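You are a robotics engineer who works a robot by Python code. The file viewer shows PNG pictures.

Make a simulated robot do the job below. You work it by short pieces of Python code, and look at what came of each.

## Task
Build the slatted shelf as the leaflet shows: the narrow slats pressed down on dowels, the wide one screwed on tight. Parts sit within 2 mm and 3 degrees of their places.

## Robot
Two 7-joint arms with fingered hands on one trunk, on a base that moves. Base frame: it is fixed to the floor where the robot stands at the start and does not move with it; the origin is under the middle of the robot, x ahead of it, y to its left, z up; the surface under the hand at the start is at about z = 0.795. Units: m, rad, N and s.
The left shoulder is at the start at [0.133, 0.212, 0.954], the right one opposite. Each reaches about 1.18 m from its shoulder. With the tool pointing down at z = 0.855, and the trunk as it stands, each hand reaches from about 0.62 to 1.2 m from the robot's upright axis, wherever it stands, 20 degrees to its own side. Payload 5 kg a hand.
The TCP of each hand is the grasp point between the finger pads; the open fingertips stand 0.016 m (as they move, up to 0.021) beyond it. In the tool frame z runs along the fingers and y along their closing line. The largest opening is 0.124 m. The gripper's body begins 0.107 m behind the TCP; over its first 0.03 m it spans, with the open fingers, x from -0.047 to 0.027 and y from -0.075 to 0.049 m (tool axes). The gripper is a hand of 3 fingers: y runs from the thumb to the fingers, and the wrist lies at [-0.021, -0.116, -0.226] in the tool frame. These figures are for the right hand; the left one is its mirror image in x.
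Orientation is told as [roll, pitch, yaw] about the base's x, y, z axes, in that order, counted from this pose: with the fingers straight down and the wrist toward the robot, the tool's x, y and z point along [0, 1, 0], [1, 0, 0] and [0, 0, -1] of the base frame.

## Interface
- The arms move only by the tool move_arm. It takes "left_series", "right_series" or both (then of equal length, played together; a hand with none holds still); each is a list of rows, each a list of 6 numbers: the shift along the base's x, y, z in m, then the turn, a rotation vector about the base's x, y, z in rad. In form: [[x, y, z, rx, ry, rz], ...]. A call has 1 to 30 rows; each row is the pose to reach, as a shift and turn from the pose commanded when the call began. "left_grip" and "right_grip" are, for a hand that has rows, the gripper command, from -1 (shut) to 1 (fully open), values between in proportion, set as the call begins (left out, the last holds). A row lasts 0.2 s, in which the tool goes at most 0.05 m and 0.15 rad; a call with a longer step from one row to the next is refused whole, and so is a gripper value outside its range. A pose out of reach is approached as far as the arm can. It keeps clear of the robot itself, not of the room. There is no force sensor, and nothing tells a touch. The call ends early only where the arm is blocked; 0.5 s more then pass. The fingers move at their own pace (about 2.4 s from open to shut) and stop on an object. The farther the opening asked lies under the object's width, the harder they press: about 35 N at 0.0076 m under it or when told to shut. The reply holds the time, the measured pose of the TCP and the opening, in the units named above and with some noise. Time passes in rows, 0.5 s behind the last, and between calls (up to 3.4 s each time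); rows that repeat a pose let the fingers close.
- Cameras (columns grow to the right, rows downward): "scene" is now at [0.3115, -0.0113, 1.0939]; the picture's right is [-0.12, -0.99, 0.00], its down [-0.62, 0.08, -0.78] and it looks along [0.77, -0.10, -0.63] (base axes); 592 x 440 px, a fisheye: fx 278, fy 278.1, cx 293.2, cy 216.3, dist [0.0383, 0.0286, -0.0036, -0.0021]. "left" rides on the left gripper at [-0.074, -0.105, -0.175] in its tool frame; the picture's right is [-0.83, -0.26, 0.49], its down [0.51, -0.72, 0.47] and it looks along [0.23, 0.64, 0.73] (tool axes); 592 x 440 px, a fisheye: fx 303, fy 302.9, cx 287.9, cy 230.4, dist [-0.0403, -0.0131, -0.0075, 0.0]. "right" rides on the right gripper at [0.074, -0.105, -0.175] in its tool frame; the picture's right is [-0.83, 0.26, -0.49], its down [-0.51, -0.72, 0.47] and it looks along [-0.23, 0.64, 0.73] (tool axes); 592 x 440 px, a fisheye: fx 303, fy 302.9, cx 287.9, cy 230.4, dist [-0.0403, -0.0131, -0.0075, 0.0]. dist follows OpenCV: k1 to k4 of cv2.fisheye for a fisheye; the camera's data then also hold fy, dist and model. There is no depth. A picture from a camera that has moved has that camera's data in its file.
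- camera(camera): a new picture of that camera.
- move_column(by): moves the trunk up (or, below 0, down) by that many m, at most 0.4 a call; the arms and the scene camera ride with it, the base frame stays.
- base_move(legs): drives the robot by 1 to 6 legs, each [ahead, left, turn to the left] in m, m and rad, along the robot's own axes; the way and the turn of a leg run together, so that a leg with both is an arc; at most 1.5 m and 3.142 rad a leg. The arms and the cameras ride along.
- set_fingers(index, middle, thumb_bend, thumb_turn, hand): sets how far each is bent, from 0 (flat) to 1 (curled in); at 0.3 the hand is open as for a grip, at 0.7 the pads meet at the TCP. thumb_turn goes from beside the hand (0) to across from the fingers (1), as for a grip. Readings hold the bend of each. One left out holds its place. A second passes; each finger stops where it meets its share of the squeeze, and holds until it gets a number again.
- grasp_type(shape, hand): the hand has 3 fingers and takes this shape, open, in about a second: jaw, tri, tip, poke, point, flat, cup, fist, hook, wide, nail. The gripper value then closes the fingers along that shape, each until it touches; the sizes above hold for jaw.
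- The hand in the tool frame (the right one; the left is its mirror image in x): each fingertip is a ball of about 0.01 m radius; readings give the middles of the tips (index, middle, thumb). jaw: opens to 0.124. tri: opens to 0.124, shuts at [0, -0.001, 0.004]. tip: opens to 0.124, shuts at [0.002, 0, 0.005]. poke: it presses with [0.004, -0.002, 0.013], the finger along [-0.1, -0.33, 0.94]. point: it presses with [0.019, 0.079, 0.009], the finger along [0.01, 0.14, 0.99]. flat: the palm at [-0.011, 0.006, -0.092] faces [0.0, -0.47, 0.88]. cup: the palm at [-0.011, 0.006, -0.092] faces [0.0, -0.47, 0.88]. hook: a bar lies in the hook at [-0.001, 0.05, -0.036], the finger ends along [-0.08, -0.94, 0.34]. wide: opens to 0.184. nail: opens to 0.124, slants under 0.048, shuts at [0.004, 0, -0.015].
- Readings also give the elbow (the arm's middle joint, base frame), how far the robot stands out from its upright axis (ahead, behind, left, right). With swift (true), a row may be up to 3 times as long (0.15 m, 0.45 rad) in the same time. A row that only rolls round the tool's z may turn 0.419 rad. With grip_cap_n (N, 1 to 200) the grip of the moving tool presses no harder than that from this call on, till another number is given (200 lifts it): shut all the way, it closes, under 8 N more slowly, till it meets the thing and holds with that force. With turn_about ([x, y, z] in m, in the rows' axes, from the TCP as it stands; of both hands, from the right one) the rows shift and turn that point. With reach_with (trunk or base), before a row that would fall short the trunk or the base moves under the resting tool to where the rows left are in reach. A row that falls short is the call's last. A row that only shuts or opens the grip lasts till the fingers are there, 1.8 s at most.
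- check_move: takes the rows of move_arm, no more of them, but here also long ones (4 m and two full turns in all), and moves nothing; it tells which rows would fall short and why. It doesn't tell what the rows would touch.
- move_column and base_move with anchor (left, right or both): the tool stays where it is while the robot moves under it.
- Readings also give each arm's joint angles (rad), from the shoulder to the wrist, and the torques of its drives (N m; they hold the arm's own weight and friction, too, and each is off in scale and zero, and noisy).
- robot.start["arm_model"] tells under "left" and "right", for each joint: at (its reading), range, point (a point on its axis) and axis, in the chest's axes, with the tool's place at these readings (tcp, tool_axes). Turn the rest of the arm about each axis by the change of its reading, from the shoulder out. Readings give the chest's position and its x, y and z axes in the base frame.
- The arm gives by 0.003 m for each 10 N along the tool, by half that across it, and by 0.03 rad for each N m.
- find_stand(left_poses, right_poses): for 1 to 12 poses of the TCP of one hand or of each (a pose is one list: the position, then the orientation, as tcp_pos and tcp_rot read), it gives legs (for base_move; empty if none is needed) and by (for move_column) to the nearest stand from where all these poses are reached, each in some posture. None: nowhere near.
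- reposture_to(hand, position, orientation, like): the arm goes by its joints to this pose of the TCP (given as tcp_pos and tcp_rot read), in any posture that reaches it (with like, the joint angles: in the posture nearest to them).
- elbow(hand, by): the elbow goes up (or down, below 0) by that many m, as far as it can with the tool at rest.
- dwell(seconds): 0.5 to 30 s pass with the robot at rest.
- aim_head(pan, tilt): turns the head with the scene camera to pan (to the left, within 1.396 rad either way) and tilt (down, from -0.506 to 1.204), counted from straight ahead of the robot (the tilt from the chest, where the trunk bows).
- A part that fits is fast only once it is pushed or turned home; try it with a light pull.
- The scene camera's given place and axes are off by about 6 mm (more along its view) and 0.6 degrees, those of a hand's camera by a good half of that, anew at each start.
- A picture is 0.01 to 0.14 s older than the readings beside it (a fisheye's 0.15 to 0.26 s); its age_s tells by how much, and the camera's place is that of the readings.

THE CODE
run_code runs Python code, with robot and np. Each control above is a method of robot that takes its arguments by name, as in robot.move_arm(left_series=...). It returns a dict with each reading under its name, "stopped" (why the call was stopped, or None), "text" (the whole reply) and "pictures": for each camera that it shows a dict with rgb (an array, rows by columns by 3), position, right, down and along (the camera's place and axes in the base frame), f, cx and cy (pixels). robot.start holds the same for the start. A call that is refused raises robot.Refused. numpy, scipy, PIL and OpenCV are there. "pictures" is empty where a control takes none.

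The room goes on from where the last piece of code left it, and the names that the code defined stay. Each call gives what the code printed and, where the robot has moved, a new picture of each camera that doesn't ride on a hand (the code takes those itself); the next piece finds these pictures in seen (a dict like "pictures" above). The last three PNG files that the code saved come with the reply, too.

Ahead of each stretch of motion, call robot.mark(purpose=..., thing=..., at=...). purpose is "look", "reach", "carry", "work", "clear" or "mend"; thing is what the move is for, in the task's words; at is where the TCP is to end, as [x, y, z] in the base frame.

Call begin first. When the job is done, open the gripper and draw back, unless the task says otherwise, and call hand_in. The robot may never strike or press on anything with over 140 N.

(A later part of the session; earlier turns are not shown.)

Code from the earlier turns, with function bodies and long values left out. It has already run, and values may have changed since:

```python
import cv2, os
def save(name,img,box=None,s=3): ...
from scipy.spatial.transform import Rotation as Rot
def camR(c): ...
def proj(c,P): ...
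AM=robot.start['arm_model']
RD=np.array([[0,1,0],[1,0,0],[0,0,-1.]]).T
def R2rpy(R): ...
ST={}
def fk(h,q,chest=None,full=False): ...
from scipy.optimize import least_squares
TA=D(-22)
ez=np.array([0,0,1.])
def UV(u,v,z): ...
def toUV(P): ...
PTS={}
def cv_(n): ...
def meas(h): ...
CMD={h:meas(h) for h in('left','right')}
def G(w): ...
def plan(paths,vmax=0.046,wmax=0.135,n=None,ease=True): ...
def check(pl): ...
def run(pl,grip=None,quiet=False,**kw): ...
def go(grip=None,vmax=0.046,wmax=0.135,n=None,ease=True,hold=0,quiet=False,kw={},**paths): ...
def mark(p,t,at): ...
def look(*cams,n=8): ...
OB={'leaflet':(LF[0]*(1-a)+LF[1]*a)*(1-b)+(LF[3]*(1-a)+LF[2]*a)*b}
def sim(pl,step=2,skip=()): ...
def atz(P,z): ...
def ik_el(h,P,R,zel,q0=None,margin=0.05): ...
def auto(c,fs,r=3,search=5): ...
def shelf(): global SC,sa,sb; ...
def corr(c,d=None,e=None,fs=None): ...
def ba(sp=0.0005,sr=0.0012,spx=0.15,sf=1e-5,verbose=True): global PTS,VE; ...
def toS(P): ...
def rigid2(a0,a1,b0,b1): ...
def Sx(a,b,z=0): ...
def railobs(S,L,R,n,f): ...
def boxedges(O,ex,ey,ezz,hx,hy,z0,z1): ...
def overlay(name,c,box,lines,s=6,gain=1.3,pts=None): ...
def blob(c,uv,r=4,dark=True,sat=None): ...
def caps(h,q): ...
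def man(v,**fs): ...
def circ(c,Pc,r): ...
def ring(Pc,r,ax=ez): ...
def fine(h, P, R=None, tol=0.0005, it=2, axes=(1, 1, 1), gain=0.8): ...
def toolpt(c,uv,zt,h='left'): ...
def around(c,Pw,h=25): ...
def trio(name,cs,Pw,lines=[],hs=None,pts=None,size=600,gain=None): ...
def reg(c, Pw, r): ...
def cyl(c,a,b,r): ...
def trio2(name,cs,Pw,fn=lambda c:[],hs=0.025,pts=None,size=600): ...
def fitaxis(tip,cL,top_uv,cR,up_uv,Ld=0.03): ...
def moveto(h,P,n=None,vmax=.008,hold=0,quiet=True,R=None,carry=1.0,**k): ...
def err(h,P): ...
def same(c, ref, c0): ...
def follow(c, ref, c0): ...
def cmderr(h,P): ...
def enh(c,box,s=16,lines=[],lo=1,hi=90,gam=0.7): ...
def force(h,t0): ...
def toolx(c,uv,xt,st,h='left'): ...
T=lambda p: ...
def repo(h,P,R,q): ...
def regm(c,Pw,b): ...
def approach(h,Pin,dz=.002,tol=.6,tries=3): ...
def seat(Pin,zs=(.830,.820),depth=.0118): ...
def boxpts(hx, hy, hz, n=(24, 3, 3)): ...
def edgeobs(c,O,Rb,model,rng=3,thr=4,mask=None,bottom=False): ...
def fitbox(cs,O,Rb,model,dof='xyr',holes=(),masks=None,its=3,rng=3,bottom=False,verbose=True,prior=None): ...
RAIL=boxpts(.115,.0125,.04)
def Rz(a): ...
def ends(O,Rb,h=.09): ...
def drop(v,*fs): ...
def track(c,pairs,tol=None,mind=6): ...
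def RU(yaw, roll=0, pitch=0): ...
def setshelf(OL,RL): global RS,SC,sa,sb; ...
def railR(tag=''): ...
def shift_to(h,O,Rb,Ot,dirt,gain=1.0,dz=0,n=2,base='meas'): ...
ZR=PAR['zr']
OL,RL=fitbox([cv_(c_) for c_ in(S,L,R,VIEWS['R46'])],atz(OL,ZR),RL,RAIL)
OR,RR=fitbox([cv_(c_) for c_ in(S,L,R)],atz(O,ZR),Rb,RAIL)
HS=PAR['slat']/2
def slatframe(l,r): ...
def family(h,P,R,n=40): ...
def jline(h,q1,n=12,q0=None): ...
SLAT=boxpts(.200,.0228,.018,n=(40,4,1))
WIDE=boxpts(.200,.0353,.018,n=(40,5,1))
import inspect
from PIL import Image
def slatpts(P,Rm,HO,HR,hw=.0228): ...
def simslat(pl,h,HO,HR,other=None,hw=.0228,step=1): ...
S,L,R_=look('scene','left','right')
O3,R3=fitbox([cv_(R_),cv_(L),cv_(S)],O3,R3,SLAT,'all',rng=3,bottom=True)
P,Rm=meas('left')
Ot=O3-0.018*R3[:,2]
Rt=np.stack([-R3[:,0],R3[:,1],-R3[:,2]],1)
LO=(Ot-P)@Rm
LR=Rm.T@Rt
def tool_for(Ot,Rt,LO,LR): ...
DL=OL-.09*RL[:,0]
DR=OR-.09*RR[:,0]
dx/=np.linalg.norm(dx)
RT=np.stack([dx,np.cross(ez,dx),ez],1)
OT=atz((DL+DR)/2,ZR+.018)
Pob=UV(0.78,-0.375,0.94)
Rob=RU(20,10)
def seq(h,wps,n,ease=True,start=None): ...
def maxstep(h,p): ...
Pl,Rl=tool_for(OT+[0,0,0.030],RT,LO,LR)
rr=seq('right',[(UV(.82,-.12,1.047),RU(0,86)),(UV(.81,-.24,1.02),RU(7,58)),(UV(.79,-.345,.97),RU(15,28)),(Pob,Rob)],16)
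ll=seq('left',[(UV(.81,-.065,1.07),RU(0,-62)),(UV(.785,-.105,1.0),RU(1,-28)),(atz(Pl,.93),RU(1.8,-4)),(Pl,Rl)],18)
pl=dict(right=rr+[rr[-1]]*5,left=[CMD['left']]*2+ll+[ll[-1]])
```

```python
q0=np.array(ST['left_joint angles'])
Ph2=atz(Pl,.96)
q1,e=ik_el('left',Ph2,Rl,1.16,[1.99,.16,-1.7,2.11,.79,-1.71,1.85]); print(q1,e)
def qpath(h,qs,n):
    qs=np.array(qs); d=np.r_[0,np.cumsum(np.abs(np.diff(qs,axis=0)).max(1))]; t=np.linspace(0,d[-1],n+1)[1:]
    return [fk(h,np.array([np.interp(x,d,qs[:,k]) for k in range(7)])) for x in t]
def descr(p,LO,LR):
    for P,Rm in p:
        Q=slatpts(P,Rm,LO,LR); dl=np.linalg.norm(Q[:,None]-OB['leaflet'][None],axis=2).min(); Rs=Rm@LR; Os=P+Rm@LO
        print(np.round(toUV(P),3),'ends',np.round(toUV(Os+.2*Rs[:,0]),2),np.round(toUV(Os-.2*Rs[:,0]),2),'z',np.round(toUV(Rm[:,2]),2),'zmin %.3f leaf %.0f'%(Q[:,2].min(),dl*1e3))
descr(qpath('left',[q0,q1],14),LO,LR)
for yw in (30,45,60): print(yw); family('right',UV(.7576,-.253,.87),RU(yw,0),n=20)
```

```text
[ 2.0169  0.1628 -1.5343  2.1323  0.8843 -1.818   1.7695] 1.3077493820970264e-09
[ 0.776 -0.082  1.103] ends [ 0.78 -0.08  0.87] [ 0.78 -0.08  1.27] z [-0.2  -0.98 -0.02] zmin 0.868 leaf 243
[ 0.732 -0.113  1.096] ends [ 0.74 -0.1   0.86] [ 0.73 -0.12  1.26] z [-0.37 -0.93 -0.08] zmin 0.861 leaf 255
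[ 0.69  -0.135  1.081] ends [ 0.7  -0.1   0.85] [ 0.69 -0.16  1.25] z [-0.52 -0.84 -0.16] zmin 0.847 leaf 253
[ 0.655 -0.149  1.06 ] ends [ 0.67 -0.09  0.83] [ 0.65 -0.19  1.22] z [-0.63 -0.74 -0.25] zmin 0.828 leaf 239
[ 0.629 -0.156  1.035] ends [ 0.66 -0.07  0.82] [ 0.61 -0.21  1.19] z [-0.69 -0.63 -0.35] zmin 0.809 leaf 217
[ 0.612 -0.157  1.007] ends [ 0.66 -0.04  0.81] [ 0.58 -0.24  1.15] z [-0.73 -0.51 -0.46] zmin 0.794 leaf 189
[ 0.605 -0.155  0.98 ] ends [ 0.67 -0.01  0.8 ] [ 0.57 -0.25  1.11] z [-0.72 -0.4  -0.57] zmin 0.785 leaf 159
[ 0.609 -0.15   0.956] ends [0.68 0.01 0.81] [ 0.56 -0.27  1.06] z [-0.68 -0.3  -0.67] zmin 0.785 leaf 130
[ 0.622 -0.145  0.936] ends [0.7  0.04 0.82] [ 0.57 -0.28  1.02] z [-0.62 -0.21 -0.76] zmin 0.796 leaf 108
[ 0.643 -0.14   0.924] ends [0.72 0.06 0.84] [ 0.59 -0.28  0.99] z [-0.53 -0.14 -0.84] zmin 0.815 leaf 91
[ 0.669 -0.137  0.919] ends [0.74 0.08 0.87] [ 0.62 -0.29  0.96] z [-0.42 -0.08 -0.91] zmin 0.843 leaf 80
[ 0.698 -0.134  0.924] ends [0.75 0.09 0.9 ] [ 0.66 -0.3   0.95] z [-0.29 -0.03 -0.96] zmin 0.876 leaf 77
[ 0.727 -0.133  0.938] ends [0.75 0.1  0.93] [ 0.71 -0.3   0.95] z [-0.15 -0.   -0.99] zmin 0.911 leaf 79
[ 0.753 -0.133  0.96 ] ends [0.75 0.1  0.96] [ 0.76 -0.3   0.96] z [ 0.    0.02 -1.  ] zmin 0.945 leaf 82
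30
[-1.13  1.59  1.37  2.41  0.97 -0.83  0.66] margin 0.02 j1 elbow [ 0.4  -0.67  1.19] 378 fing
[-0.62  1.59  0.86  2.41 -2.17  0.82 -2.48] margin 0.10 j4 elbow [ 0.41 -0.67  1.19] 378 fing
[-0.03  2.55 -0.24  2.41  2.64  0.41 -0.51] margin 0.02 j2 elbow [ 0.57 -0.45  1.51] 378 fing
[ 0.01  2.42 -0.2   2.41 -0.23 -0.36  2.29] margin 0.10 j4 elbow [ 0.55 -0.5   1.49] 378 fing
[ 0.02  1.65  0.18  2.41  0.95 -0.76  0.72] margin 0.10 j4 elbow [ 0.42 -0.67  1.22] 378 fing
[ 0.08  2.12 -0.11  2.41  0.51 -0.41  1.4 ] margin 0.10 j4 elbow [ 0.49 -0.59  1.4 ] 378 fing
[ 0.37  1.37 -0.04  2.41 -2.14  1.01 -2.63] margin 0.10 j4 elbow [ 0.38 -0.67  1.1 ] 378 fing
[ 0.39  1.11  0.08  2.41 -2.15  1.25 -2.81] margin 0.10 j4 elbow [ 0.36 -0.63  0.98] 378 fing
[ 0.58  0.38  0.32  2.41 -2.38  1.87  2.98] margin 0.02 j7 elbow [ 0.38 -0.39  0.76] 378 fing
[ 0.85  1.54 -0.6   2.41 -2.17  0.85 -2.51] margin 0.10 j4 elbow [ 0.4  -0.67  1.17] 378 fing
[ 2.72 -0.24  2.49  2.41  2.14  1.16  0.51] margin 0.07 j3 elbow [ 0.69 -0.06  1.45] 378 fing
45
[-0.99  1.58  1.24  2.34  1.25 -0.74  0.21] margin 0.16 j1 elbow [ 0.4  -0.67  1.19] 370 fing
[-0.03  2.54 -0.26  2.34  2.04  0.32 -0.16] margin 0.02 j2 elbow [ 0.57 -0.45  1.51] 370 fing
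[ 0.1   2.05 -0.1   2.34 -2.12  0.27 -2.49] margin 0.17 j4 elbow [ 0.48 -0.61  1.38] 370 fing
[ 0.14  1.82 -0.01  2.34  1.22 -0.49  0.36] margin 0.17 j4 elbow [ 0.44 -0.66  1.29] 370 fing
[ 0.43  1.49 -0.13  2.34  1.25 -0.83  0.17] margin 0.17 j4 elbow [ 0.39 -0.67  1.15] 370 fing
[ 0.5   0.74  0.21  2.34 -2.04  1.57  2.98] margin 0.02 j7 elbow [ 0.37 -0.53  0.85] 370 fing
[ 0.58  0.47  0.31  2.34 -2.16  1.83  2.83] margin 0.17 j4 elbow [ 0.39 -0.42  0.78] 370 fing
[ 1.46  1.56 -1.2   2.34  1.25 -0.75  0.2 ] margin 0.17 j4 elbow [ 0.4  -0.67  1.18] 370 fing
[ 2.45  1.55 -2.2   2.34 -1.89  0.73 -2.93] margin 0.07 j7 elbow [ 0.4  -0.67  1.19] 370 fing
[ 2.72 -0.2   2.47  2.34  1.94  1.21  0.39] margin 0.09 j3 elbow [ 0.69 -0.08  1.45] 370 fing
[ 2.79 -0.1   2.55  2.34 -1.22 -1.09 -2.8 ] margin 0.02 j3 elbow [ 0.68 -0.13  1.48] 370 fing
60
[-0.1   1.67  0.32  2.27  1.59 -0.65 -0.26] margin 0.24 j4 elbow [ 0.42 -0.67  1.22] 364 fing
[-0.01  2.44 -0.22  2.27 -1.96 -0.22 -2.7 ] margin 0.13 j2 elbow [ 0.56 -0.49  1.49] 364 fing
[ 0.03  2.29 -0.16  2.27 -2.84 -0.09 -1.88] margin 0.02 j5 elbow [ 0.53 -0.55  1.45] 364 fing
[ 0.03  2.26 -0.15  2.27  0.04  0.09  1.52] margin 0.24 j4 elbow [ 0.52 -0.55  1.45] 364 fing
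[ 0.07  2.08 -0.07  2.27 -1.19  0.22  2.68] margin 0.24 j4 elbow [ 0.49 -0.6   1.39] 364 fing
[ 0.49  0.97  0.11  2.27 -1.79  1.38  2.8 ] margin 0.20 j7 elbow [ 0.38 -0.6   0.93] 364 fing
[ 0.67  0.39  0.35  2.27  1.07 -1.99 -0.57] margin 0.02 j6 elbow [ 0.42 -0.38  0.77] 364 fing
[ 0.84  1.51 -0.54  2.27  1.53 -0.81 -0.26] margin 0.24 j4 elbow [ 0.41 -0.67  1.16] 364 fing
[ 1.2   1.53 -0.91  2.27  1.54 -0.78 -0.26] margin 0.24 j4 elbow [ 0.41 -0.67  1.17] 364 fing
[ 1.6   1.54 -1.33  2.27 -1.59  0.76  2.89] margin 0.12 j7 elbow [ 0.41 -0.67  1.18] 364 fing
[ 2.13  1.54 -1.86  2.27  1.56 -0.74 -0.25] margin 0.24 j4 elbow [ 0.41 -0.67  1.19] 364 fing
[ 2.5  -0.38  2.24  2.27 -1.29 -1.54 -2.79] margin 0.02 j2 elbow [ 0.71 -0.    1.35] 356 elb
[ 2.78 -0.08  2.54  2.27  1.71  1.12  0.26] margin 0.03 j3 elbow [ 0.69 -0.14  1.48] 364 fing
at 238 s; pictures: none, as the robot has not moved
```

```python
from scipy.interpolate import CubicSpline
def optpath(h,q0,q1,pen,n=12,wP=6.0,wR=1.5,init=None):
    rng=np.array(AM[h]['range']); lo=np.tile(rng[:,0]+.12,n-1); hi=np.tile(rng[:,1]-.12,n-1)
    x0=np.clip((np.linspace(q0,q1,n+1)[1:-1] if init is None else init).ravel(),lo+1e-3,hi-1e-3)
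    def f(x):
        Q=np.vstack([q0,x.reshape(-1,7),q1]); F=[fk(h,q,full=True) for q in Q]
        P=np.array([a[0] for a in F]); dR=np.array([Rot.from_matrix(b[1]@a[1].T).as_rotvec() for a,b in zip(F,F[1:])])
        return np.r_[np.diff(Q,axis=0).ravel(),wP*np.diff(P,axis=0).ravel(),wR*dR.ravel(),np.concatenate([pen(q,a) for q,a in zip(Q[1:-1],F[1:-1])])]
    sp=None
    s=least_squares(f,x0,bounds=(lo,hi),max_nfev=25)
    return np.vstack([q0,s.x.reshape(-1,7),q1])
LF=OB['leaflet'][::3]
def pen(q,F):
    Q=slatpts(F[0],F[1],LO,LR); dl=np.linalg.norm(Q[:,None]-LF[None],axis=2).min()
    return np.array([30*max(0,.872-Q[:,2].min()),20*max(0,.06-dl)])
import time; t=time.time()
Qp=optpath('left',q0,q1,pen); print(time.time()-t)
print(np.round(Qp,2))
p=[fk('left',q) for q in Qp[1:]]; descr(p,LO,LR)
for P,Rm in p: print(np.round(np.degrees(Rot.from_matrix(Rz(-TA)@Rm@RD.T).as_euler('xyz')),1),end=' ')
```

```text
77.966237783432
[[ 1.96  0.86 -1.71  2.24  2.59  0.38  0.36]
 [ 2.02  0.86 -1.72  2.17  2.42  0.19  0.51]
 [ 2.07  0.85 -1.71  2.12  2.25  0.01  0.67]
 [ 2.1   0.82 -1.69  2.08  2.07 -0.16  0.82]
 [ 2.12  0.79 -1.65  2.06  1.89 -0.32  0.97]
 [ 2.13  0.75 -1.61  2.05  1.72 -0.49  1.11]
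 [ 2.13  0.7  -1.57  2.06  1.56 -0.66  1.24]
 [ 2.13  0.63 -1.54  2.08  1.42 -0.83  1.36]
 [ 2.12  0.56 -1.51  2.1   1.29 -1.02  1.46]
 [ 2.1   0.47 -1.5   2.12  1.17 -1.21  1.56]
 [ 2.08  0.38 -1.5   2.14  1.07 -1.41  1.64]
 [ 2.05  0.27 -1.51  2.14  0.97 -1.62  1.71]
 [ 2.02  0.16 -1.53  2.13  0.88 -1.82  1.77]]
[ 0.822 -0.042  1.107] ends [ 0.83 -0.03  0.87] [ 0.82 -0.05  1.27] z [-0.12 -0.99 -0.07] zmin 0.872 leaf 205
[ 0.822 -0.044  1.106] ends [ 0.84 -0.01  0.88] [ 0.81 -0.06  1.27] z [-0.22 -0.96 -0.17] zmin 0.872 leaf 185
[ 0.821 -0.047  1.101] ends [0.84 0.02 0.88] [ 0.81 -0.09  1.26] z [-0.3  -0.91 -0.29] zmin 0.872 leaf 162
[ 0.818 -0.053  1.093] ends [0.85 0.04 0.88] [ 0.8  -0.12  1.25] z [-0.34 -0.84 -0.42] zmin 0.872 leaf 139
[ 0.815 -0.061  1.079] ends [0.85 0.06 0.88] [ 0.79 -0.15  1.22] z [-0.35 -0.76 -0.55] zmin 0.872 leaf 118
[ 0.81  -0.07   1.063] ends [0.84 0.08 0.89] [ 0.79 -0.18  1.19] z [-0.35 -0.66 -0.66] zmin 0.875 leaf 98
[ 0.804 -0.081  1.047] ends [0.84 0.1  0.9 ] [ 0.78 -0.2   1.16] z [-0.32 -0.56 -0.76] zmin 0.883 leaf 81
[ 0.796 -0.091  1.03 ] ends [0.83 0.11 0.91] [ 0.77 -0.23  1.12] z [-0.27 -0.45 -0.85] zmin 0.893 leaf 68
[ 0.787 -0.102  1.013] ends [0.82 0.11 0.93] [ 0.77 -0.25  1.08] z [-0.21 -0.34 -0.92] zmin 0.906 leaf 62
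[ 0.777 -0.113  0.995] ends [0.8  0.11 0.94] [ 0.77 -0.27  1.04] z [-0.14 -0.22 -0.96] zmin 0.919 leaf 67
[ 0.766 -0.123  0.977] ends [0.77 0.11 0.95] [ 0.76 -0.29  1.  ] z [-0.07 -0.1  -0.99] zmin 0.932 leaf 73
[ 0.753 -0.133  0.96 ] ends [0.75 0.1  0.96] [ 0.76 -0.3   0.96] z [ 0.    0.02 -1.  ] zmin 0.945 leaf 82
[-86.1  -1.4  -7.2] [-80.2  -1.5 -13.4] [-72.9  -0.1 -18.1] [-64.9   2.2 -21. ] [-56.6   5.  -21.8] [-48.1   7.5 -20.9] [-39.3   9.1 -18.5] [-30.4   9.7 -15. ] [-21.8   8.9 -10.8] [-13.6   6.9  -6.5] [-6.   3.8 -2.2] [ 1.  -0.2  1.8]
at 238 s; pictures: none, as the robot has not moved
```

```python
FLIP=[(toUV(P),Rm) for P,Rm in p]
Pob=UV(0.80,-0.395,0.94); Rob=RU(45,0)
rr=seq('right',[(UV(.82,-.12,1.047),RU(2,86)),(UV(.815,-.25,1.025),RU(17,58)),(UV(.805,-.36,.98),RU(34,24)),(Pob,Rob)],17)
ll=seq('left',p[:-1]+[(atz(Pl,.94),Rl),(Pl,Rl)],20)
pl=dict(right=rr+[rr[-1]]*6,left=[CMD['left']]*2+ll+[ll[-1]])
print(maxstep('right',pl['right']),maxstep('left',pl['left']))
simslat(pl,'left',LO,LR,'right',step=2); sim(pl); check(pl)
```

```text
(np.float64(0.03662211645224946), np.float64(0.11942736604338935)) (np.float64(0.034250898184421966), np.float64(0.10898319004710404))
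 0 tcp [ 0.82  -0.041  1.1  ] zmin 0.866 leaflet 219  other -3 fing
 2 tcp [ 0.821 -0.041  1.104] zmin 0.870 leaflet 213  other 62 fing
 4 tcp [ 0.822 -0.043  1.106] zmin 0.872 leaflet 187  other 117 fing
 6 tcp [ 0.82  -0.049  1.099] zmin 0.872 leaflet 155  other 161 fing
 8 tcp [ 0.816 -0.058  1.083] zmin 0.872 leaflet 123  other 186 fing
10 tcp [ 0.809 -0.071  1.062] zmin 0.876 leaflet 96  other 174 fing
12 tcp [ 0.8   -0.086  1.039] zmin 0.888 leaflet 74  other 130 fing
14 tcp [ 0.788 -0.101  1.015] zmin 0.904 leaflet 62  other 90 fing
16 tcp [ 0.774 -0.116  0.99 ] zmin 0.923 leaflet 69  other 65 fing
18 tcp [ 0.755 -0.131  0.953] zmin 0.929 leaflet 77  other 55 fing
20 tcp [ 0.753 -0.133  0.893] zmin 0.878 leaflet 71  other 65 fing
22 tcp [ 0.753 -0.133  0.88 ] zmin 0.865 leaflet 68  other 72 fing
right ['283 fing/le', '340 fing/le', '386 fing/le', '427 fing/le', '465 fing/le', '492 fing/le', '509 fing/le', '519 fing/le', '520 fing/le', '520 fing/le', '520 fing/le', '520 fing/le'] 
  q [ 0.4892  2.1016 -0.4415  2.1114 -0.688   0.3597  2.3084] elbow [ 0.3963 -0.6172  1.4247]
left ['109 hand/le', '102 hand/le', '106 hand/le', '127 hand/le', '154 hand/le', '185 hand/le', '218 hand/le', '250 hand/le', '278 fing/le', '278 fing/le', '276 fing/le', '276 fing/le'] 
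  q [ 2.7953 -0.229  -2.3     2.1112  1.1381 -0.8993  2.397 ] elbow [0.6345 0.1262 1.4743]
every row is in reach
left fingertips at the last pose, as now bent (base frame): [[0.671, -0.423, 0.875], [0.68, -0.401, 0.875], [0.619, -0.396, 0.877]]
right fingertips at the last pose, as now bent (base frame): [[0.615, -0.647, 0.935], [0.625, -0.669, 0.935], [0.565, -0.677, 0.937]]
at 238 s; pictures: scene
```

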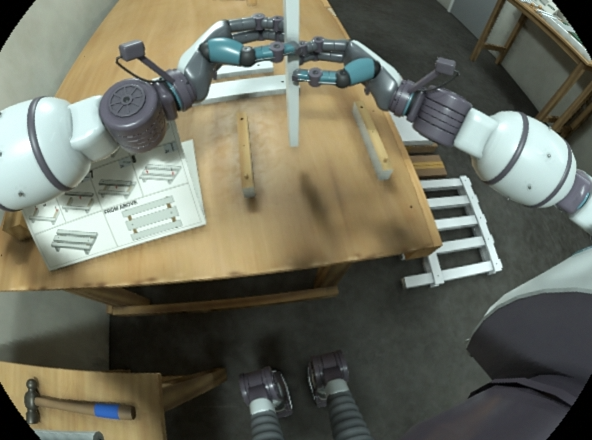

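```python
mark('clear','first narrow slat',CMD['right'][0])
run({'right':[CMD['right']]},dict(right=G(.066)),quiet=True); print(ST['right_fingertips'],ST['left_fingertips'])
mark('carry','first narrow slat',Pl)
run(pl); print(ST['left_fingertips'])
S,L,R_=look('scene','left','right')
Image.fromarray(np.hstack([L['rgb'],R_['rgb']])).resize((1776,660),Image.BICUBIC).save('a.png'); save('b.png',S,(180,40,460,260),5)
```

```text
[[0.0078, 0.0422, 0.0049], [-0.0151, 0.0437, 0.0056], [0.0002, -0.0435, 0.0033]] [[-0.0101, 0.0269, 0.0051], [0.0154, 0.0286, 0.0054], [-0.0005, -0.0312, 0.0023]]
right t 245.9 uv [ 0.799  -0.3958  0.9406] rpy [ 0.17  0.11 22.92] err mm [-1.  -0.8  0.6] mrad [ 0.7  3.5 -1.4] w 0.0656 
   q [ 0.515  2.08  -0.443  2.115 -0.761  0.38   2.377] elbow uv [ 0.3919 -0.6226  1.4181] tq [12.19 41.05 10.62 -6.16  0.51 -1.15  0.18]
left t 245.9 uv [ 0.7525 -0.134   0.8785] rpy [  0.97   0.06 -20.34] err mm [-1.  -1.3 -1.5] mrad [-1.1  4.7 -2.7] w 0.0332 
   q [ 2.403  0.038 -2.023  2.115  1.005 -1.346  2.131] elbow uv [0.7127 0.2557 1.3257] tq [51.13  5.67 22.7  -2.7  -1.41 -0.85  0.33]
[[-0.0067, 0.0264, 0.0058], [0.0154, 0.0286, 0.0054], [0.0012, -0.0308, 0.0033]]
['S60', 'L60', 'R60']
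at 246 s; pictures: scene, a.png, b.png
```

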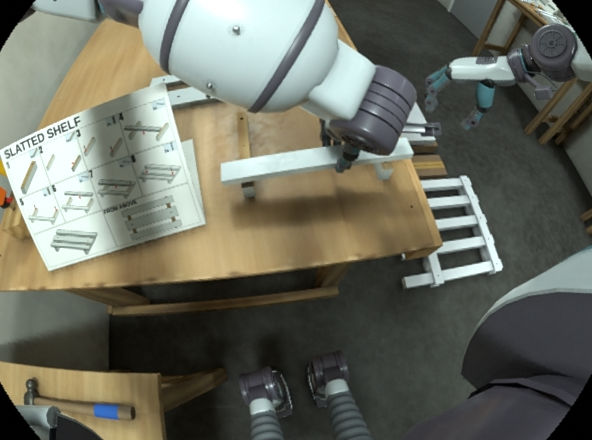

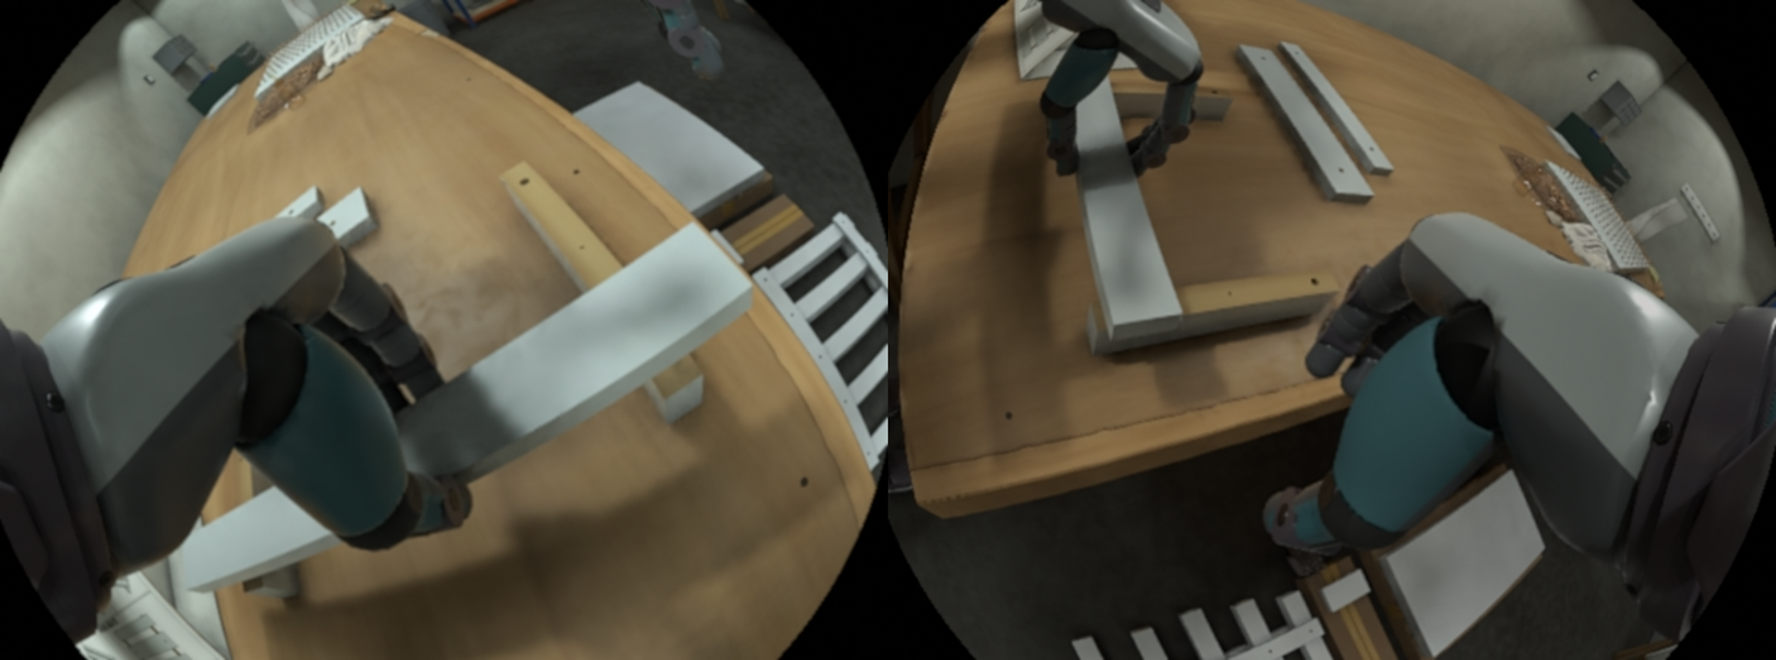

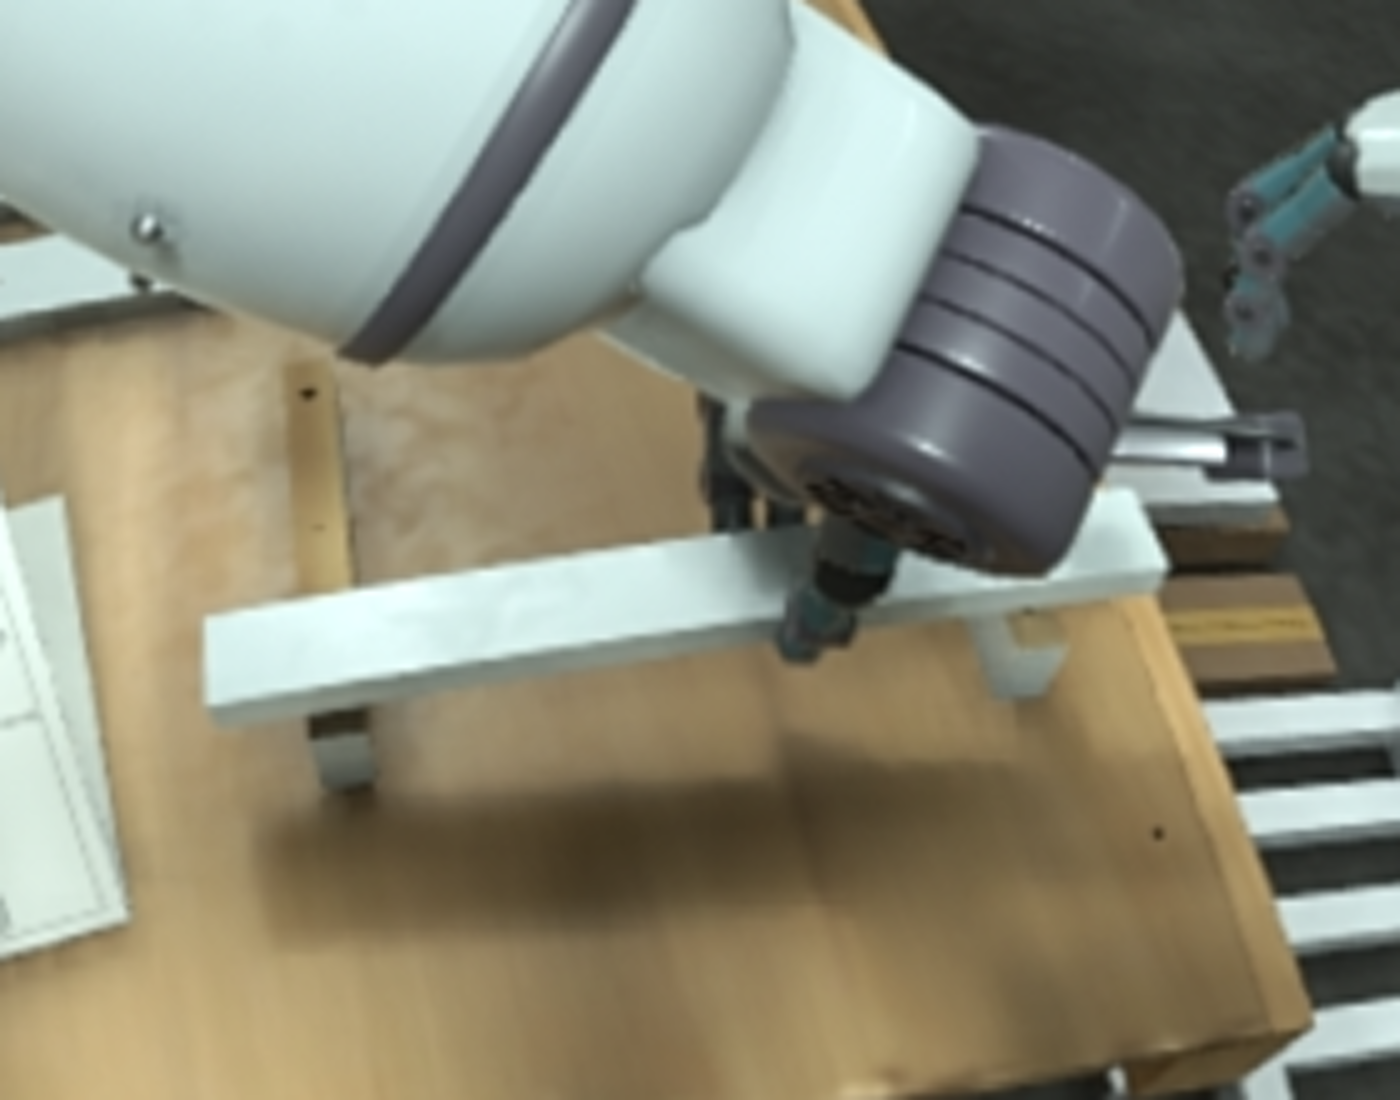

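```python
print([a.shape for a in SLAT],[a.shape for a in RAIL],SLAT[0].min(0),SLAT[0].max(0),RAIL[0].min(0),RAIL[0].max(0),WIDE[0].min(0),WIDE[0].max(0))
P,Rm=meas('left'); Os,Rs=P+Rm@LO,Rm@LR
Os,Rs=fitbox([cv_(L),cv_(R_),cv_(S)],Os,Rs,SLAT,'all',rng=4)
print(ends(Os,np.c_[Rs[:,0],Rs[:,1],Rs[:,2]],HS),'tool',(Os-P)@Rm,Rm.T@Rs)
def BE(O,Rb,m): return boxedges(O,Rb[:,0],Rb[:,1],Rb[:,2],m[0][:,0].max(),m[0][:,1].max(),m[0][:,2].min(),0)
E=BE(Os,Rs,SLAT)+BE(OL,RL,RAIL)+BE(OR,RR,RAIL)
overlay('a.png',cv_(L),(100,90,560,420),E,s=3,pts=[PTS['dot0'],PTS['dot1'],PTS['dF']]); overlay('b.png',cv_(R_),(60,10,360,300),E,s=4,pts=[PTS['dot0'],PTS['dot1'],PTS['dF'],PTS['a2F'],PTS['n2L'],PTS['n2R']]);
```

```text
[(180, 3), (180, 3), (180, 3), (180, 3)] [(120, 3), (120, 3), (120, 3), (120, 3)] [-0.2    -0.0228 -0.018 ] [0.2    0.0228 0.    ] [-0.115  -0.0125 -0.04  ] [0.115  0.0125 0.    ] [-0.2    -0.0353 -0.018 ] [0.2    0.0353 0.    ]
[(68, np.float64(0.14)), (63, np.float64(0.41)), (81, np.float64(0.31))] sd [0.15 0.14 0.23 3.28 1.1  0.69]
[[ -94.06 -151.6    53.43]
 [ -89.59  157.17   34.24]] tool [ 0.0383 -0.0005  0.0004] [[ 0.9968  0.0147  0.0785]
 [ 0.012  -0.9993  0.0357]
 [ 0.079  -0.0346 -0.9963]]
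at 246 s; pictures: a.png, b.png
```

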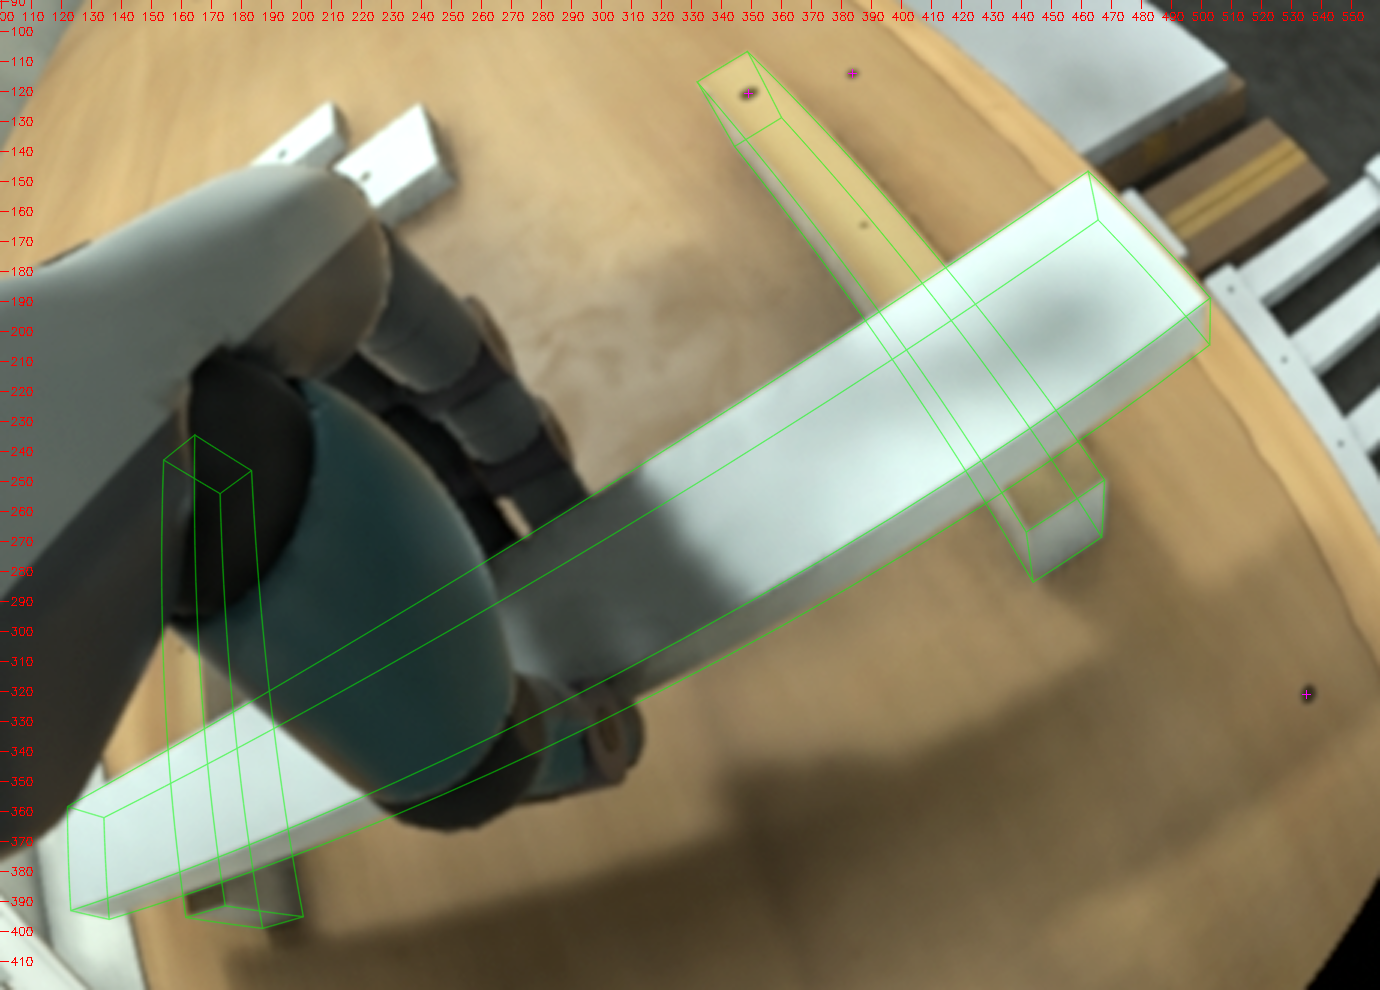

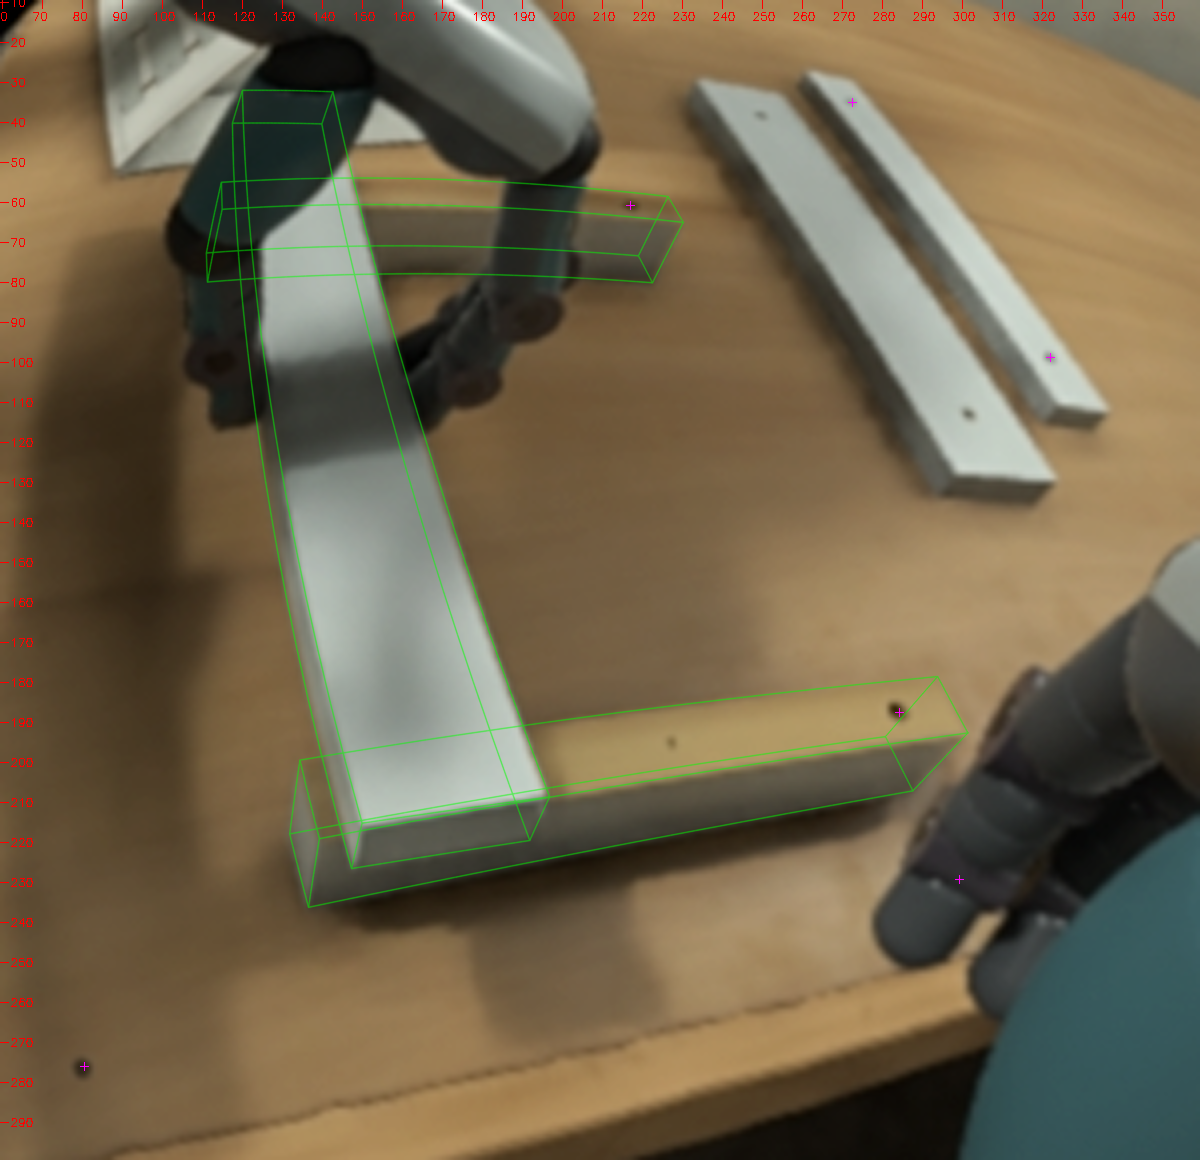

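```python
HP=np.array([(0,215),(70,190),(160,146),(210,139),(232,162),(266,184),(302,250),(280,272),(276,308),(302,311),(320,335),(308,356),(250,372),(226,364),(160,306),(134,349),(79,389),(54,439),(0,439)],np.float32)
HPM={'left':HP,'right':np.c_[575.8-HP[:,0],HP[:,1]].astype(np.float32)}
HPM['right'][[0,-1],0]=592
def raybox(o,W,O,Rb,m,pad=0.0):
    lo=m[0].min(0)-pad; hi=m[0].max(0)+pad; a=(o-O)@Rb; d=(W-O)@Rb-a
    with np.errstate(divide='ignore',invalid='ignore'):
        t1=(lo-a)/d; t2=(hi-a)/d
    tn=np.minimum(t1,t2).max(1); tf=np.maximum(t1,t2).min(1)
    return (tn<tf)&(tn<1-0.0035/np.linalg.norm(d,axis=1))&(tf>0)
def occl(c,W,others,extra=()):
    o=c['position']; occ=np.zeros(len(W),bool); uv=proj(c,W)
    for (O,Rb,m) in others: occ|=raybox(o,W,O,Rb,m,0.0015)
    for poly in ([HPM[c['cam']]] if c['cam'] in HPM else [])+[np.array(e,np.float32) for e in extra]:
        occ|=np.array([cv2.pointPolygonTest(poly,(float(u),float(v)),False)>=0 for u,v in uv])
    ts=np.linspace(0.02,1,40); Q=o+(W-o)[:,None]*ts[None,:,None]
    for h in('left','right'):
        for k,(a,b,r) in caps(h,np.array(c['st'][h+'_joint angles'])).items():
            if h==c['cam'] and k in('hand','cam','thumb','fing'): continue
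            ab=b-a; t=np.clip(((Q-a)@ab)/max(ab@ab,1e-9),0,1); d=np.linalg.norm(Q-a-t[...,None]*ab,axis=2).min(1)
            occ|=d<r*(1.25 if k in('hand','fore2') else 1.0)
    return occ
def jfit(views,objs,free,lms=(),its=3,rng=3,extra={},sc=(.0007,.002),verbose=True):
    """objs: name->(O,Rb,model); free: name->6 prior sigmas (0 = fixed); lms: (view index,name,uv)"""
    objs={k:(np.array(v[0]),v[1],v[2]) for k,v in objs.items()}; x=np.zeros(6*len(views)+6*len(free)); fn=list(free)
    sig=np.r_[np.concatenate([np.repeat(sc,3) for v in views]),np.concatenate([np.maximum(free[k],1e-7) for k in fn]) if fn else []]
    def state(x):
        cs=[corr(v,None,x[6*i:6*i+6]) for i,v in enumerate(views)]; ob=dict(objs)
        for j,k in enumerate(fn):
            y=x[6*len(views)+6*j:][:6]; O,Rb,m=objs[k]; ob[k]=(O+Rb@y[:3],Rb@Rot.from_rotvec(y[3:]).as_matrix(),m)
        return cs,ob
    for it in range(its):
        cs,ob=state(x); E=[]
        for i,c in enumerate(cs):
            for k,(O,Rb,m) in ob.items():
                oc=occl(c,O+m[0]@Rb.T,[v for kk,v in ob.items() if kk!=k],extra.get(i,()))
                e=edgeobs(c,O,Rb,m,rng if it==0 else 2,mask=lambda p,uv:~oc)
                if e: E.append((i,k,m[0][[a[0] for a in e]],np.array([a[1] for a in e]),np.array([a[2] for a in e]),np.array([a[3] for a in e])))
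        def f(z,det=False):
            cs,ob=state(z*sig); out=[((proj(cs[i],ob[k][0]+p@ob[k][1].T)-uv)*nr).sum(1)*w for i,k,p,uv,nr,w in E]
            lo=[2*(proj(cs[i],PTS[n] if isinstance(n,str) else ob[n[0]][0]+ob[n[0]][1]@np.array(n[1],float))-uv) for i,n,uv in lms]
            if det: return out,lo
            r=np.concatenate(out+lo)/.5; return np.r_[np.sign(r)*np.sqrt(np.log1p((r/.8)**2))*.8,z]
        s=least_squares(f,x/sig); x=s.x*sig
    cs,ob=state(x)
    if verbose:
        out,lo=f(s.x,True); print([(views[e[0]]['name'],e[1],len(o),round(float(np.median(np.abs(o))),2)) for e,o in zip(E,out)]); print('lm',[(n,np.round(l/2,1).tolist()) for (i,n,uv),l in zip(lms,lo)])
        print('cams',[np.round(x[6*i:6*i+6]*1e3,1).tolist() for i in range(len(views))]); sd=np.sqrt(np.diag(np.linalg.inv(s.jac.T@s.jac)))*sig
        for j,k in enumerate(fn): print(k,'sd',np.round(sd[6*len(views)+6*j:][:6]*1e3,2))
    return cs,ob
def findlm(views,spec,objs=None):
    out=[]
    for i,sp in enumerate(spec):
        c=cv_(views[i]); g=c['f32'].mean(2)
        for n,rr in sp:
            Pw=PTS[n] if isinstance(n,str) else objs[n[0]][0]+objs[n[0]][1]@np.array(n[1],float)
            p=proj(c,Pw); dog=cv2.GaussianBlur(g,(0,0),rr*1.3)-cv2.GaussianBlur(g,(0,0),rr*0.4)
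            u,v=np.round(p).astype(int); s=int(rr); w=dog[v-s:v+s+1,u-s:u+s+1]; a,b=np.unravel_index(w.argmax(),w.shape)
            q=blob(c,(u-s+b,v-s+a),rr)
            if w.max()>4 and np.linalg.norm(q-p)<max(2,rr*.8): out.append((i,n,q))
            else: print('rej',views[i]['name'],n,np.round(q-p,1),round(w.max(),1))
    return out
FREE=np.array([.01]*3+[.05]*3); FLAT=np.array([.0005,.0005,0,0,0,.003])
def holes(O,Rb): return toS([O+HS*Rb[:,0]-.018*Rb[:,2],O-HS*Rb[:,0]-.018*Rb[:,2]])
def rh(ob,a=-.09): return toS([ob['L'][0]+a*ob['L'][1][:,0],ob['R'][0]+a*ob['R'][1][:,0]])
objs=dict(s=(Os,Rs,SLAT),L=(OL,RL,RAIL),R=(OR,RR,RAIL))
RFh=('R',(.09,0,0)); LFh=('L',(.09,0,0)); RMh=('R',(0,0,0)); LMh=('L',(0,0,0))
lms=findlm([L,R_,S],[[('dot0',4),('dot1',3),(RFh,4),(RMh,2)],[('dot0',4),(RFh,4),(RMh,2),('n2R',2)],[('dot0',2),(LFh,2)]],objs)
cs,ob=jfit([L,R_,S],objs,dict(s=FREE,L=FLAT,R=FLAT),lms)
print(holes(*ob['s'][:2]),rh(ob),toUV(ob['s'][1][:,2]))
```

```text
[('L60', 's', 62, 0.05), ('L60', 'L', 9, 0.06), ('L60', 'R', 25, 0.07), ('R60', 's', 36, 0.12), ('R60', 'L', 10, 0.1), ('R60', 'R', 43, 0.09), ('S60', 's', 62, 0.12), ('S60', 'L', 23, 0.13), ('S60', 'R', 11, 0.21)]
lm [('dot0', [-0.6, -0.1]), ('dot1', [0.3, 0.0]), (('R', (0.09, 0, 0)), [-0.0, -0.1]), (('R', (0, 0, 0)), [-0.1, 0.0]), ('dot0', [0.3, -0.1]), (('R', (0.09, 0, 0)), [0.3, 0.4]), (('R', (0, 0, 0)), [0.1, 0.1]), ('n2R', [-0.3, 0.2]), ('dot0', [0.0, -0.0]), (('L', (0.09, 0, 0)), [0.2, -0.0])]
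cams [[-0.2, 0.2, -0.2, 0.1, -0.7, -0.8], [0.3, -0.4, -0.1, 0.6, 0.6, 0.4], [-0.2, -0.2, -0.0, 0.1, -0.7, 0.3]]
s sd [0.28 0.37 0.49 5.01 2.26 1.58]
L sd [0.35 0.34 0.   0.   0.   2.3 ]
R sd [0.23 0.23 0.   0.   0.   1.49]
[[ -90.19  156.86   16.41]
 [ -93.84 -151.99   34.44]] [[ -89.74  154.44   -0.  ]
 [ -89.94 -155.33   -0.  ]] [0.0235 0.0587 0.998 ]
at 246 s; pictures: none, as the robot has not moved
```

```python
def target(ob,a,h):
    DL=ob['L'][0]+a*ob['L'][1][:,0]; DR=ob['R'][0]+a*ob['R'][1][:,0]
    dx=(DL-DR)*[1,1,0]; dx/=np.linalg.norm(dx); return atz((DL+DR)/2,ZR+.018+h),np.stack([dx,np.cross(ez,dx),ez],1)
def bring(hh,ob,a,h,gain=1.0,n=2,hold=1,st=None,dry=False):
    Os,Rs=ob['s'][:2]; OT,RT=target(ob,a,h); P,Rm=meas(hh)
    Q=Rot.from_rotvec(gain*Rot.from_matrix(RT@Rs.T).as_rotvec()).as_matrix(); On=Os+(OT-Os)*[gain,gain,1]
    Pn=On+Q@(P-Os); Rn=Q@Rm
    print('shift',np.round(toS(Pn)-toS(P),2),'turn',np.round(toUV(Rot.from_matrix(Q).as_rotvec())*1e3,1))
    return Pn,Rn
P,Rm=meas('left'); LO=(ob['s'][0]-P)@Rm; LR=Rm.T@ob['s'][1]
Pn,Rn=bring('left',ob,-.09,.016)
mark('carry','first narrow slat',Pn)
go(left=[(Pn,Rn)],n=4,hold=1); print(ST['left_fingertips'])
S,L,R_=look('scene','left','right')
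P,Rm=meas('left'); objs['s']=(P+Rm@LO,Rm@LR,SLAT)
SP=[[('dot0',4),('dot1',3),(RFh,4),(RMh,2)],[('dot0',4),(RFh,4),(RMh,2),('n2R',2)],[('dot0',2),(LFh,2)]]
lms=findlm([L,R_,S],SP,objs)
cs,ob=jfit([L,R_,S],objs,dict(s=FREE,L=FLAT,R=FLAT),lms)
print(holes(*ob['s'][:2]),rh(ob),toUV(ob['s'][1][:,2])); print('tool',(ob['s'][0]-P)@Rm-LO,Rot.from_matrix((Rm.T@ob['s'][1])@LR.T).as_rotvec()*1e3)
```

```text
shift [  2.21  -3.87 -11.65] turn [ 58.9 -23.2  11.9]
left t 247.0 uv [ 0.7552 -0.1385  0.8667] rpy [  4.41  -1.55 -19.65] err mm [ 0.4 -0.7 -0.2] mrad [ 2.1 -2.7  0.8] w 0.033 
   q [ 2.396 -0.019 -2.042  2.082  1.011 -1.396  2.135] elbow uv [0.7181 0.2281 1.3203] tq [51.93  7.28 22.28 -3.21 -1.42 -1.13  0.34]
[[-0.0067, 0.0264, 0.0058], [0.0155, 0.0275, 0.0054], [-0.0002, -0.031, 0.0027]]
['S61', 'L61', 'R61']
[('L61', 's', 63, 0.08), ('L61', 'L', 10, 0.07), ('L61', 'R', 26, 0.12), ('R61', 's', 31, 0.09), ('R61', 'L', 8, 0.1), ('R61', 'R', 43, 0.1), ('S61', 's', 51, 0.11), ('S61', 'L', 23, 0.14), ('S61', 'R', 10, 0.19)]
lm [('dot0', [0.4, 1.1]), ('dot1', [0.7, -0.1]), (('R', (0.09, 0, 0)), [0.2, -0.1]), (('R', (0, 0, 0)), [-0.3, -0.3]), ('dot0', [0.1, -0.0]), (('R', (0.09, 0, 0)), [0.2, 0.1]), (('R', (0, 0, 0)), [0.3, 0.1]), ('n2R', [0.0, 0.3]), ('dot0', [-0.1, -0.0]), (('L', (0.09, 0, 0)), [0.2, -0.0])]
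cams [[-0.8, -0.2, -0.4, 0.2, 0.2, -2.0], [-0.1, 0.4, -0.7, 0.5, 1.0, 0.2], [-0.2, -0.0, -0.4, 0.0, -0.4, 1.1]]
s sd [0.28 0.32 0.41 5.07 1.88 1.43]
L sd [0.34 0.36 0.   0.   0.   2.4 ]
R sd [0.25 0.23 0.   0.   0.   1.48]
[[ -93.64  154.05   16.88]
 [ -89.75 -155.33   17.27]] [[ -89.71  154.44   -0.  ]
 [ -89.88 -155.46   -0.  ]] [0.0045 0.0015 1.    ]
tool [ 0.0007 -0.002  -0.0012] [  8.2988  -2.8721 -11.8585]
at 247 s; pictures: scene
```

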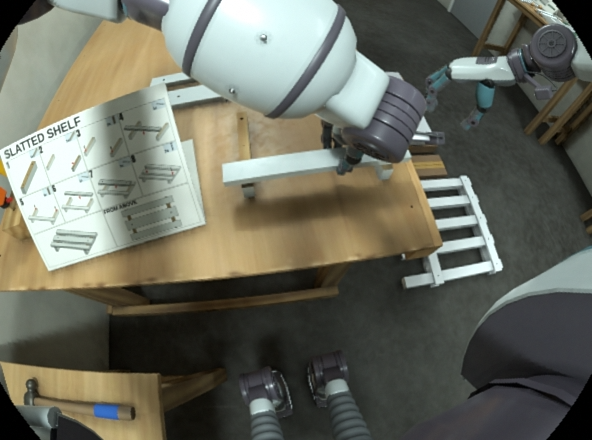

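```python
def remeasure(hh='left',a=-.09,SP=None,cams=('left','right','scene'),extra={}):
    global LO,LR,cs,ob,S,L,R_
    S,L,R_=look('scene','left','right'); V=[dict(left=L,right=R_,scene=S)[k] for k in cams]
    P,Rm=meas(hh); objs['s']=(P+Rm@LO,Rm@LR,objs['s'][2])
    lms=findlm(V,SP,objs)
    cs,ob=jfit(V,objs,dict(s=FREE,L=FLAT,R=FLAT),lms,extra=extra)
    print('holes',holes(*ob['s'][:2]).tolist(),'rail',rh(ob,a).tolist(),'diff',np.round(holes(*ob['s'][:2])-rh(ob,a),2).tolist(),'n',toUV(ob['s'][1][:,2])); print('in-hand change',np.round(1e3*((ob['s'][0]-P)@Rm-LO),2),np.round(Rot.from_matrix((Rm.T@ob['s'][1])@LR.T).as_rotvec()*1e3,1))
    LO=(ob['s'][0]-P)@Rm; LR=Rm.T@ob['s'][1]
P,Rm=meas('left'); LO=(ob['s'][0]-P)@Rm; LR=Rm.T@ob['s'][1]
Pn,Rn=bring('left',ob,-.09,.0145,gain=.9)
go(left=[(Pn+0.5*(CMD['left'][0]-P),Rn)],n=2,hold=1); print(ST['left_fingertips'])
remeasure(SP=SP)
```

```text
shift [ 1.18  0.07 -2.61] turn [  1.3  -4.1 -11.8]
left t 248.1 uv [ 0.7551 -0.1375  0.8648] rpy [  4.35  -1.55 -20.28] err mm [-1.1  0.6  0.6] mrad [-2.3  4.1  0.8] w 0.033 
   q [ 2.332  0.01  -2.004  2.08   0.97  -1.447  2.089] elbow uv [0.7237 0.2459 1.2961] tq [51.91  4.36 24.07 -2.48 -1.45 -0.93  0.31]
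[[-0.0067, 0.0264, 0.0058], [0.0155, 0.0275, 0.0054], [-0.0002, -0.031, 0.0027]]
['S62', 'L62', 'R62']
[('L62', 's', 66, 0.06), ('L62', 'L', 13, 0.12), ('L62', 'R', 26, 0.1), ('R62', 's', 31, 0.09), ('R62', 'L', 7, 0.28), ('R62', 'R', 44, 0.11), ('S62', 's', 50, 0.1), ('S62', 'L', 21, 0.11), ('S62', 'R', 9, 0.23)]
lm [('dot0', [-0.5, -0.1]), ('dot1', [0.5, -0.2]), (('R', (0.09, 0, 0)), [-0.0, -0.1]), (('R', (0, 0, 0)), [-0.2, 0.0]), ('dot0', [0.1, 0.1]), (('R', (0.09, 0, 0)), [-0.0, 0.1]), (('R', (0, 0, 0)), [-0.0, 0.1]), ('n2R', [-0.0, 0.3]), ('dot0', [0.0, -0.2]), (('L', (0.09, 0, 0)), [0.1, -0.2])]
cams [[0.1, 0.3, -0.4, 0.6, -0.4, -1.4], [0.2, 0.0, -0.4, 0.4, 0.9, -0.2], [-0.1, 0.2, -0.2, -0.7, 0.1, -0.2]]
s sd [0.27 0.31 0.37 4.89 1.7  1.34]
L sd [0.35 0.34 0.   0.   0.   2.31]
R sd [0.24 0.24 0.   0.   0.   1.49]
holes [[-90.44, 154.0, 19.49], [-89.39, -155.26, 10.25]] rail [[-89.89, 154.42, -0.0], [-88.92, -155.39, -0.0]] diff [[-0.55, -0.42, 19.49], [-0.47, 0.13, 10.25]] n [ 0.0047 -0.0297  0.9995]
in-hand change [-1.64  1.38  0.18] [-0.7 32.2 -1. ]
at 248 s; pictures: scene
```

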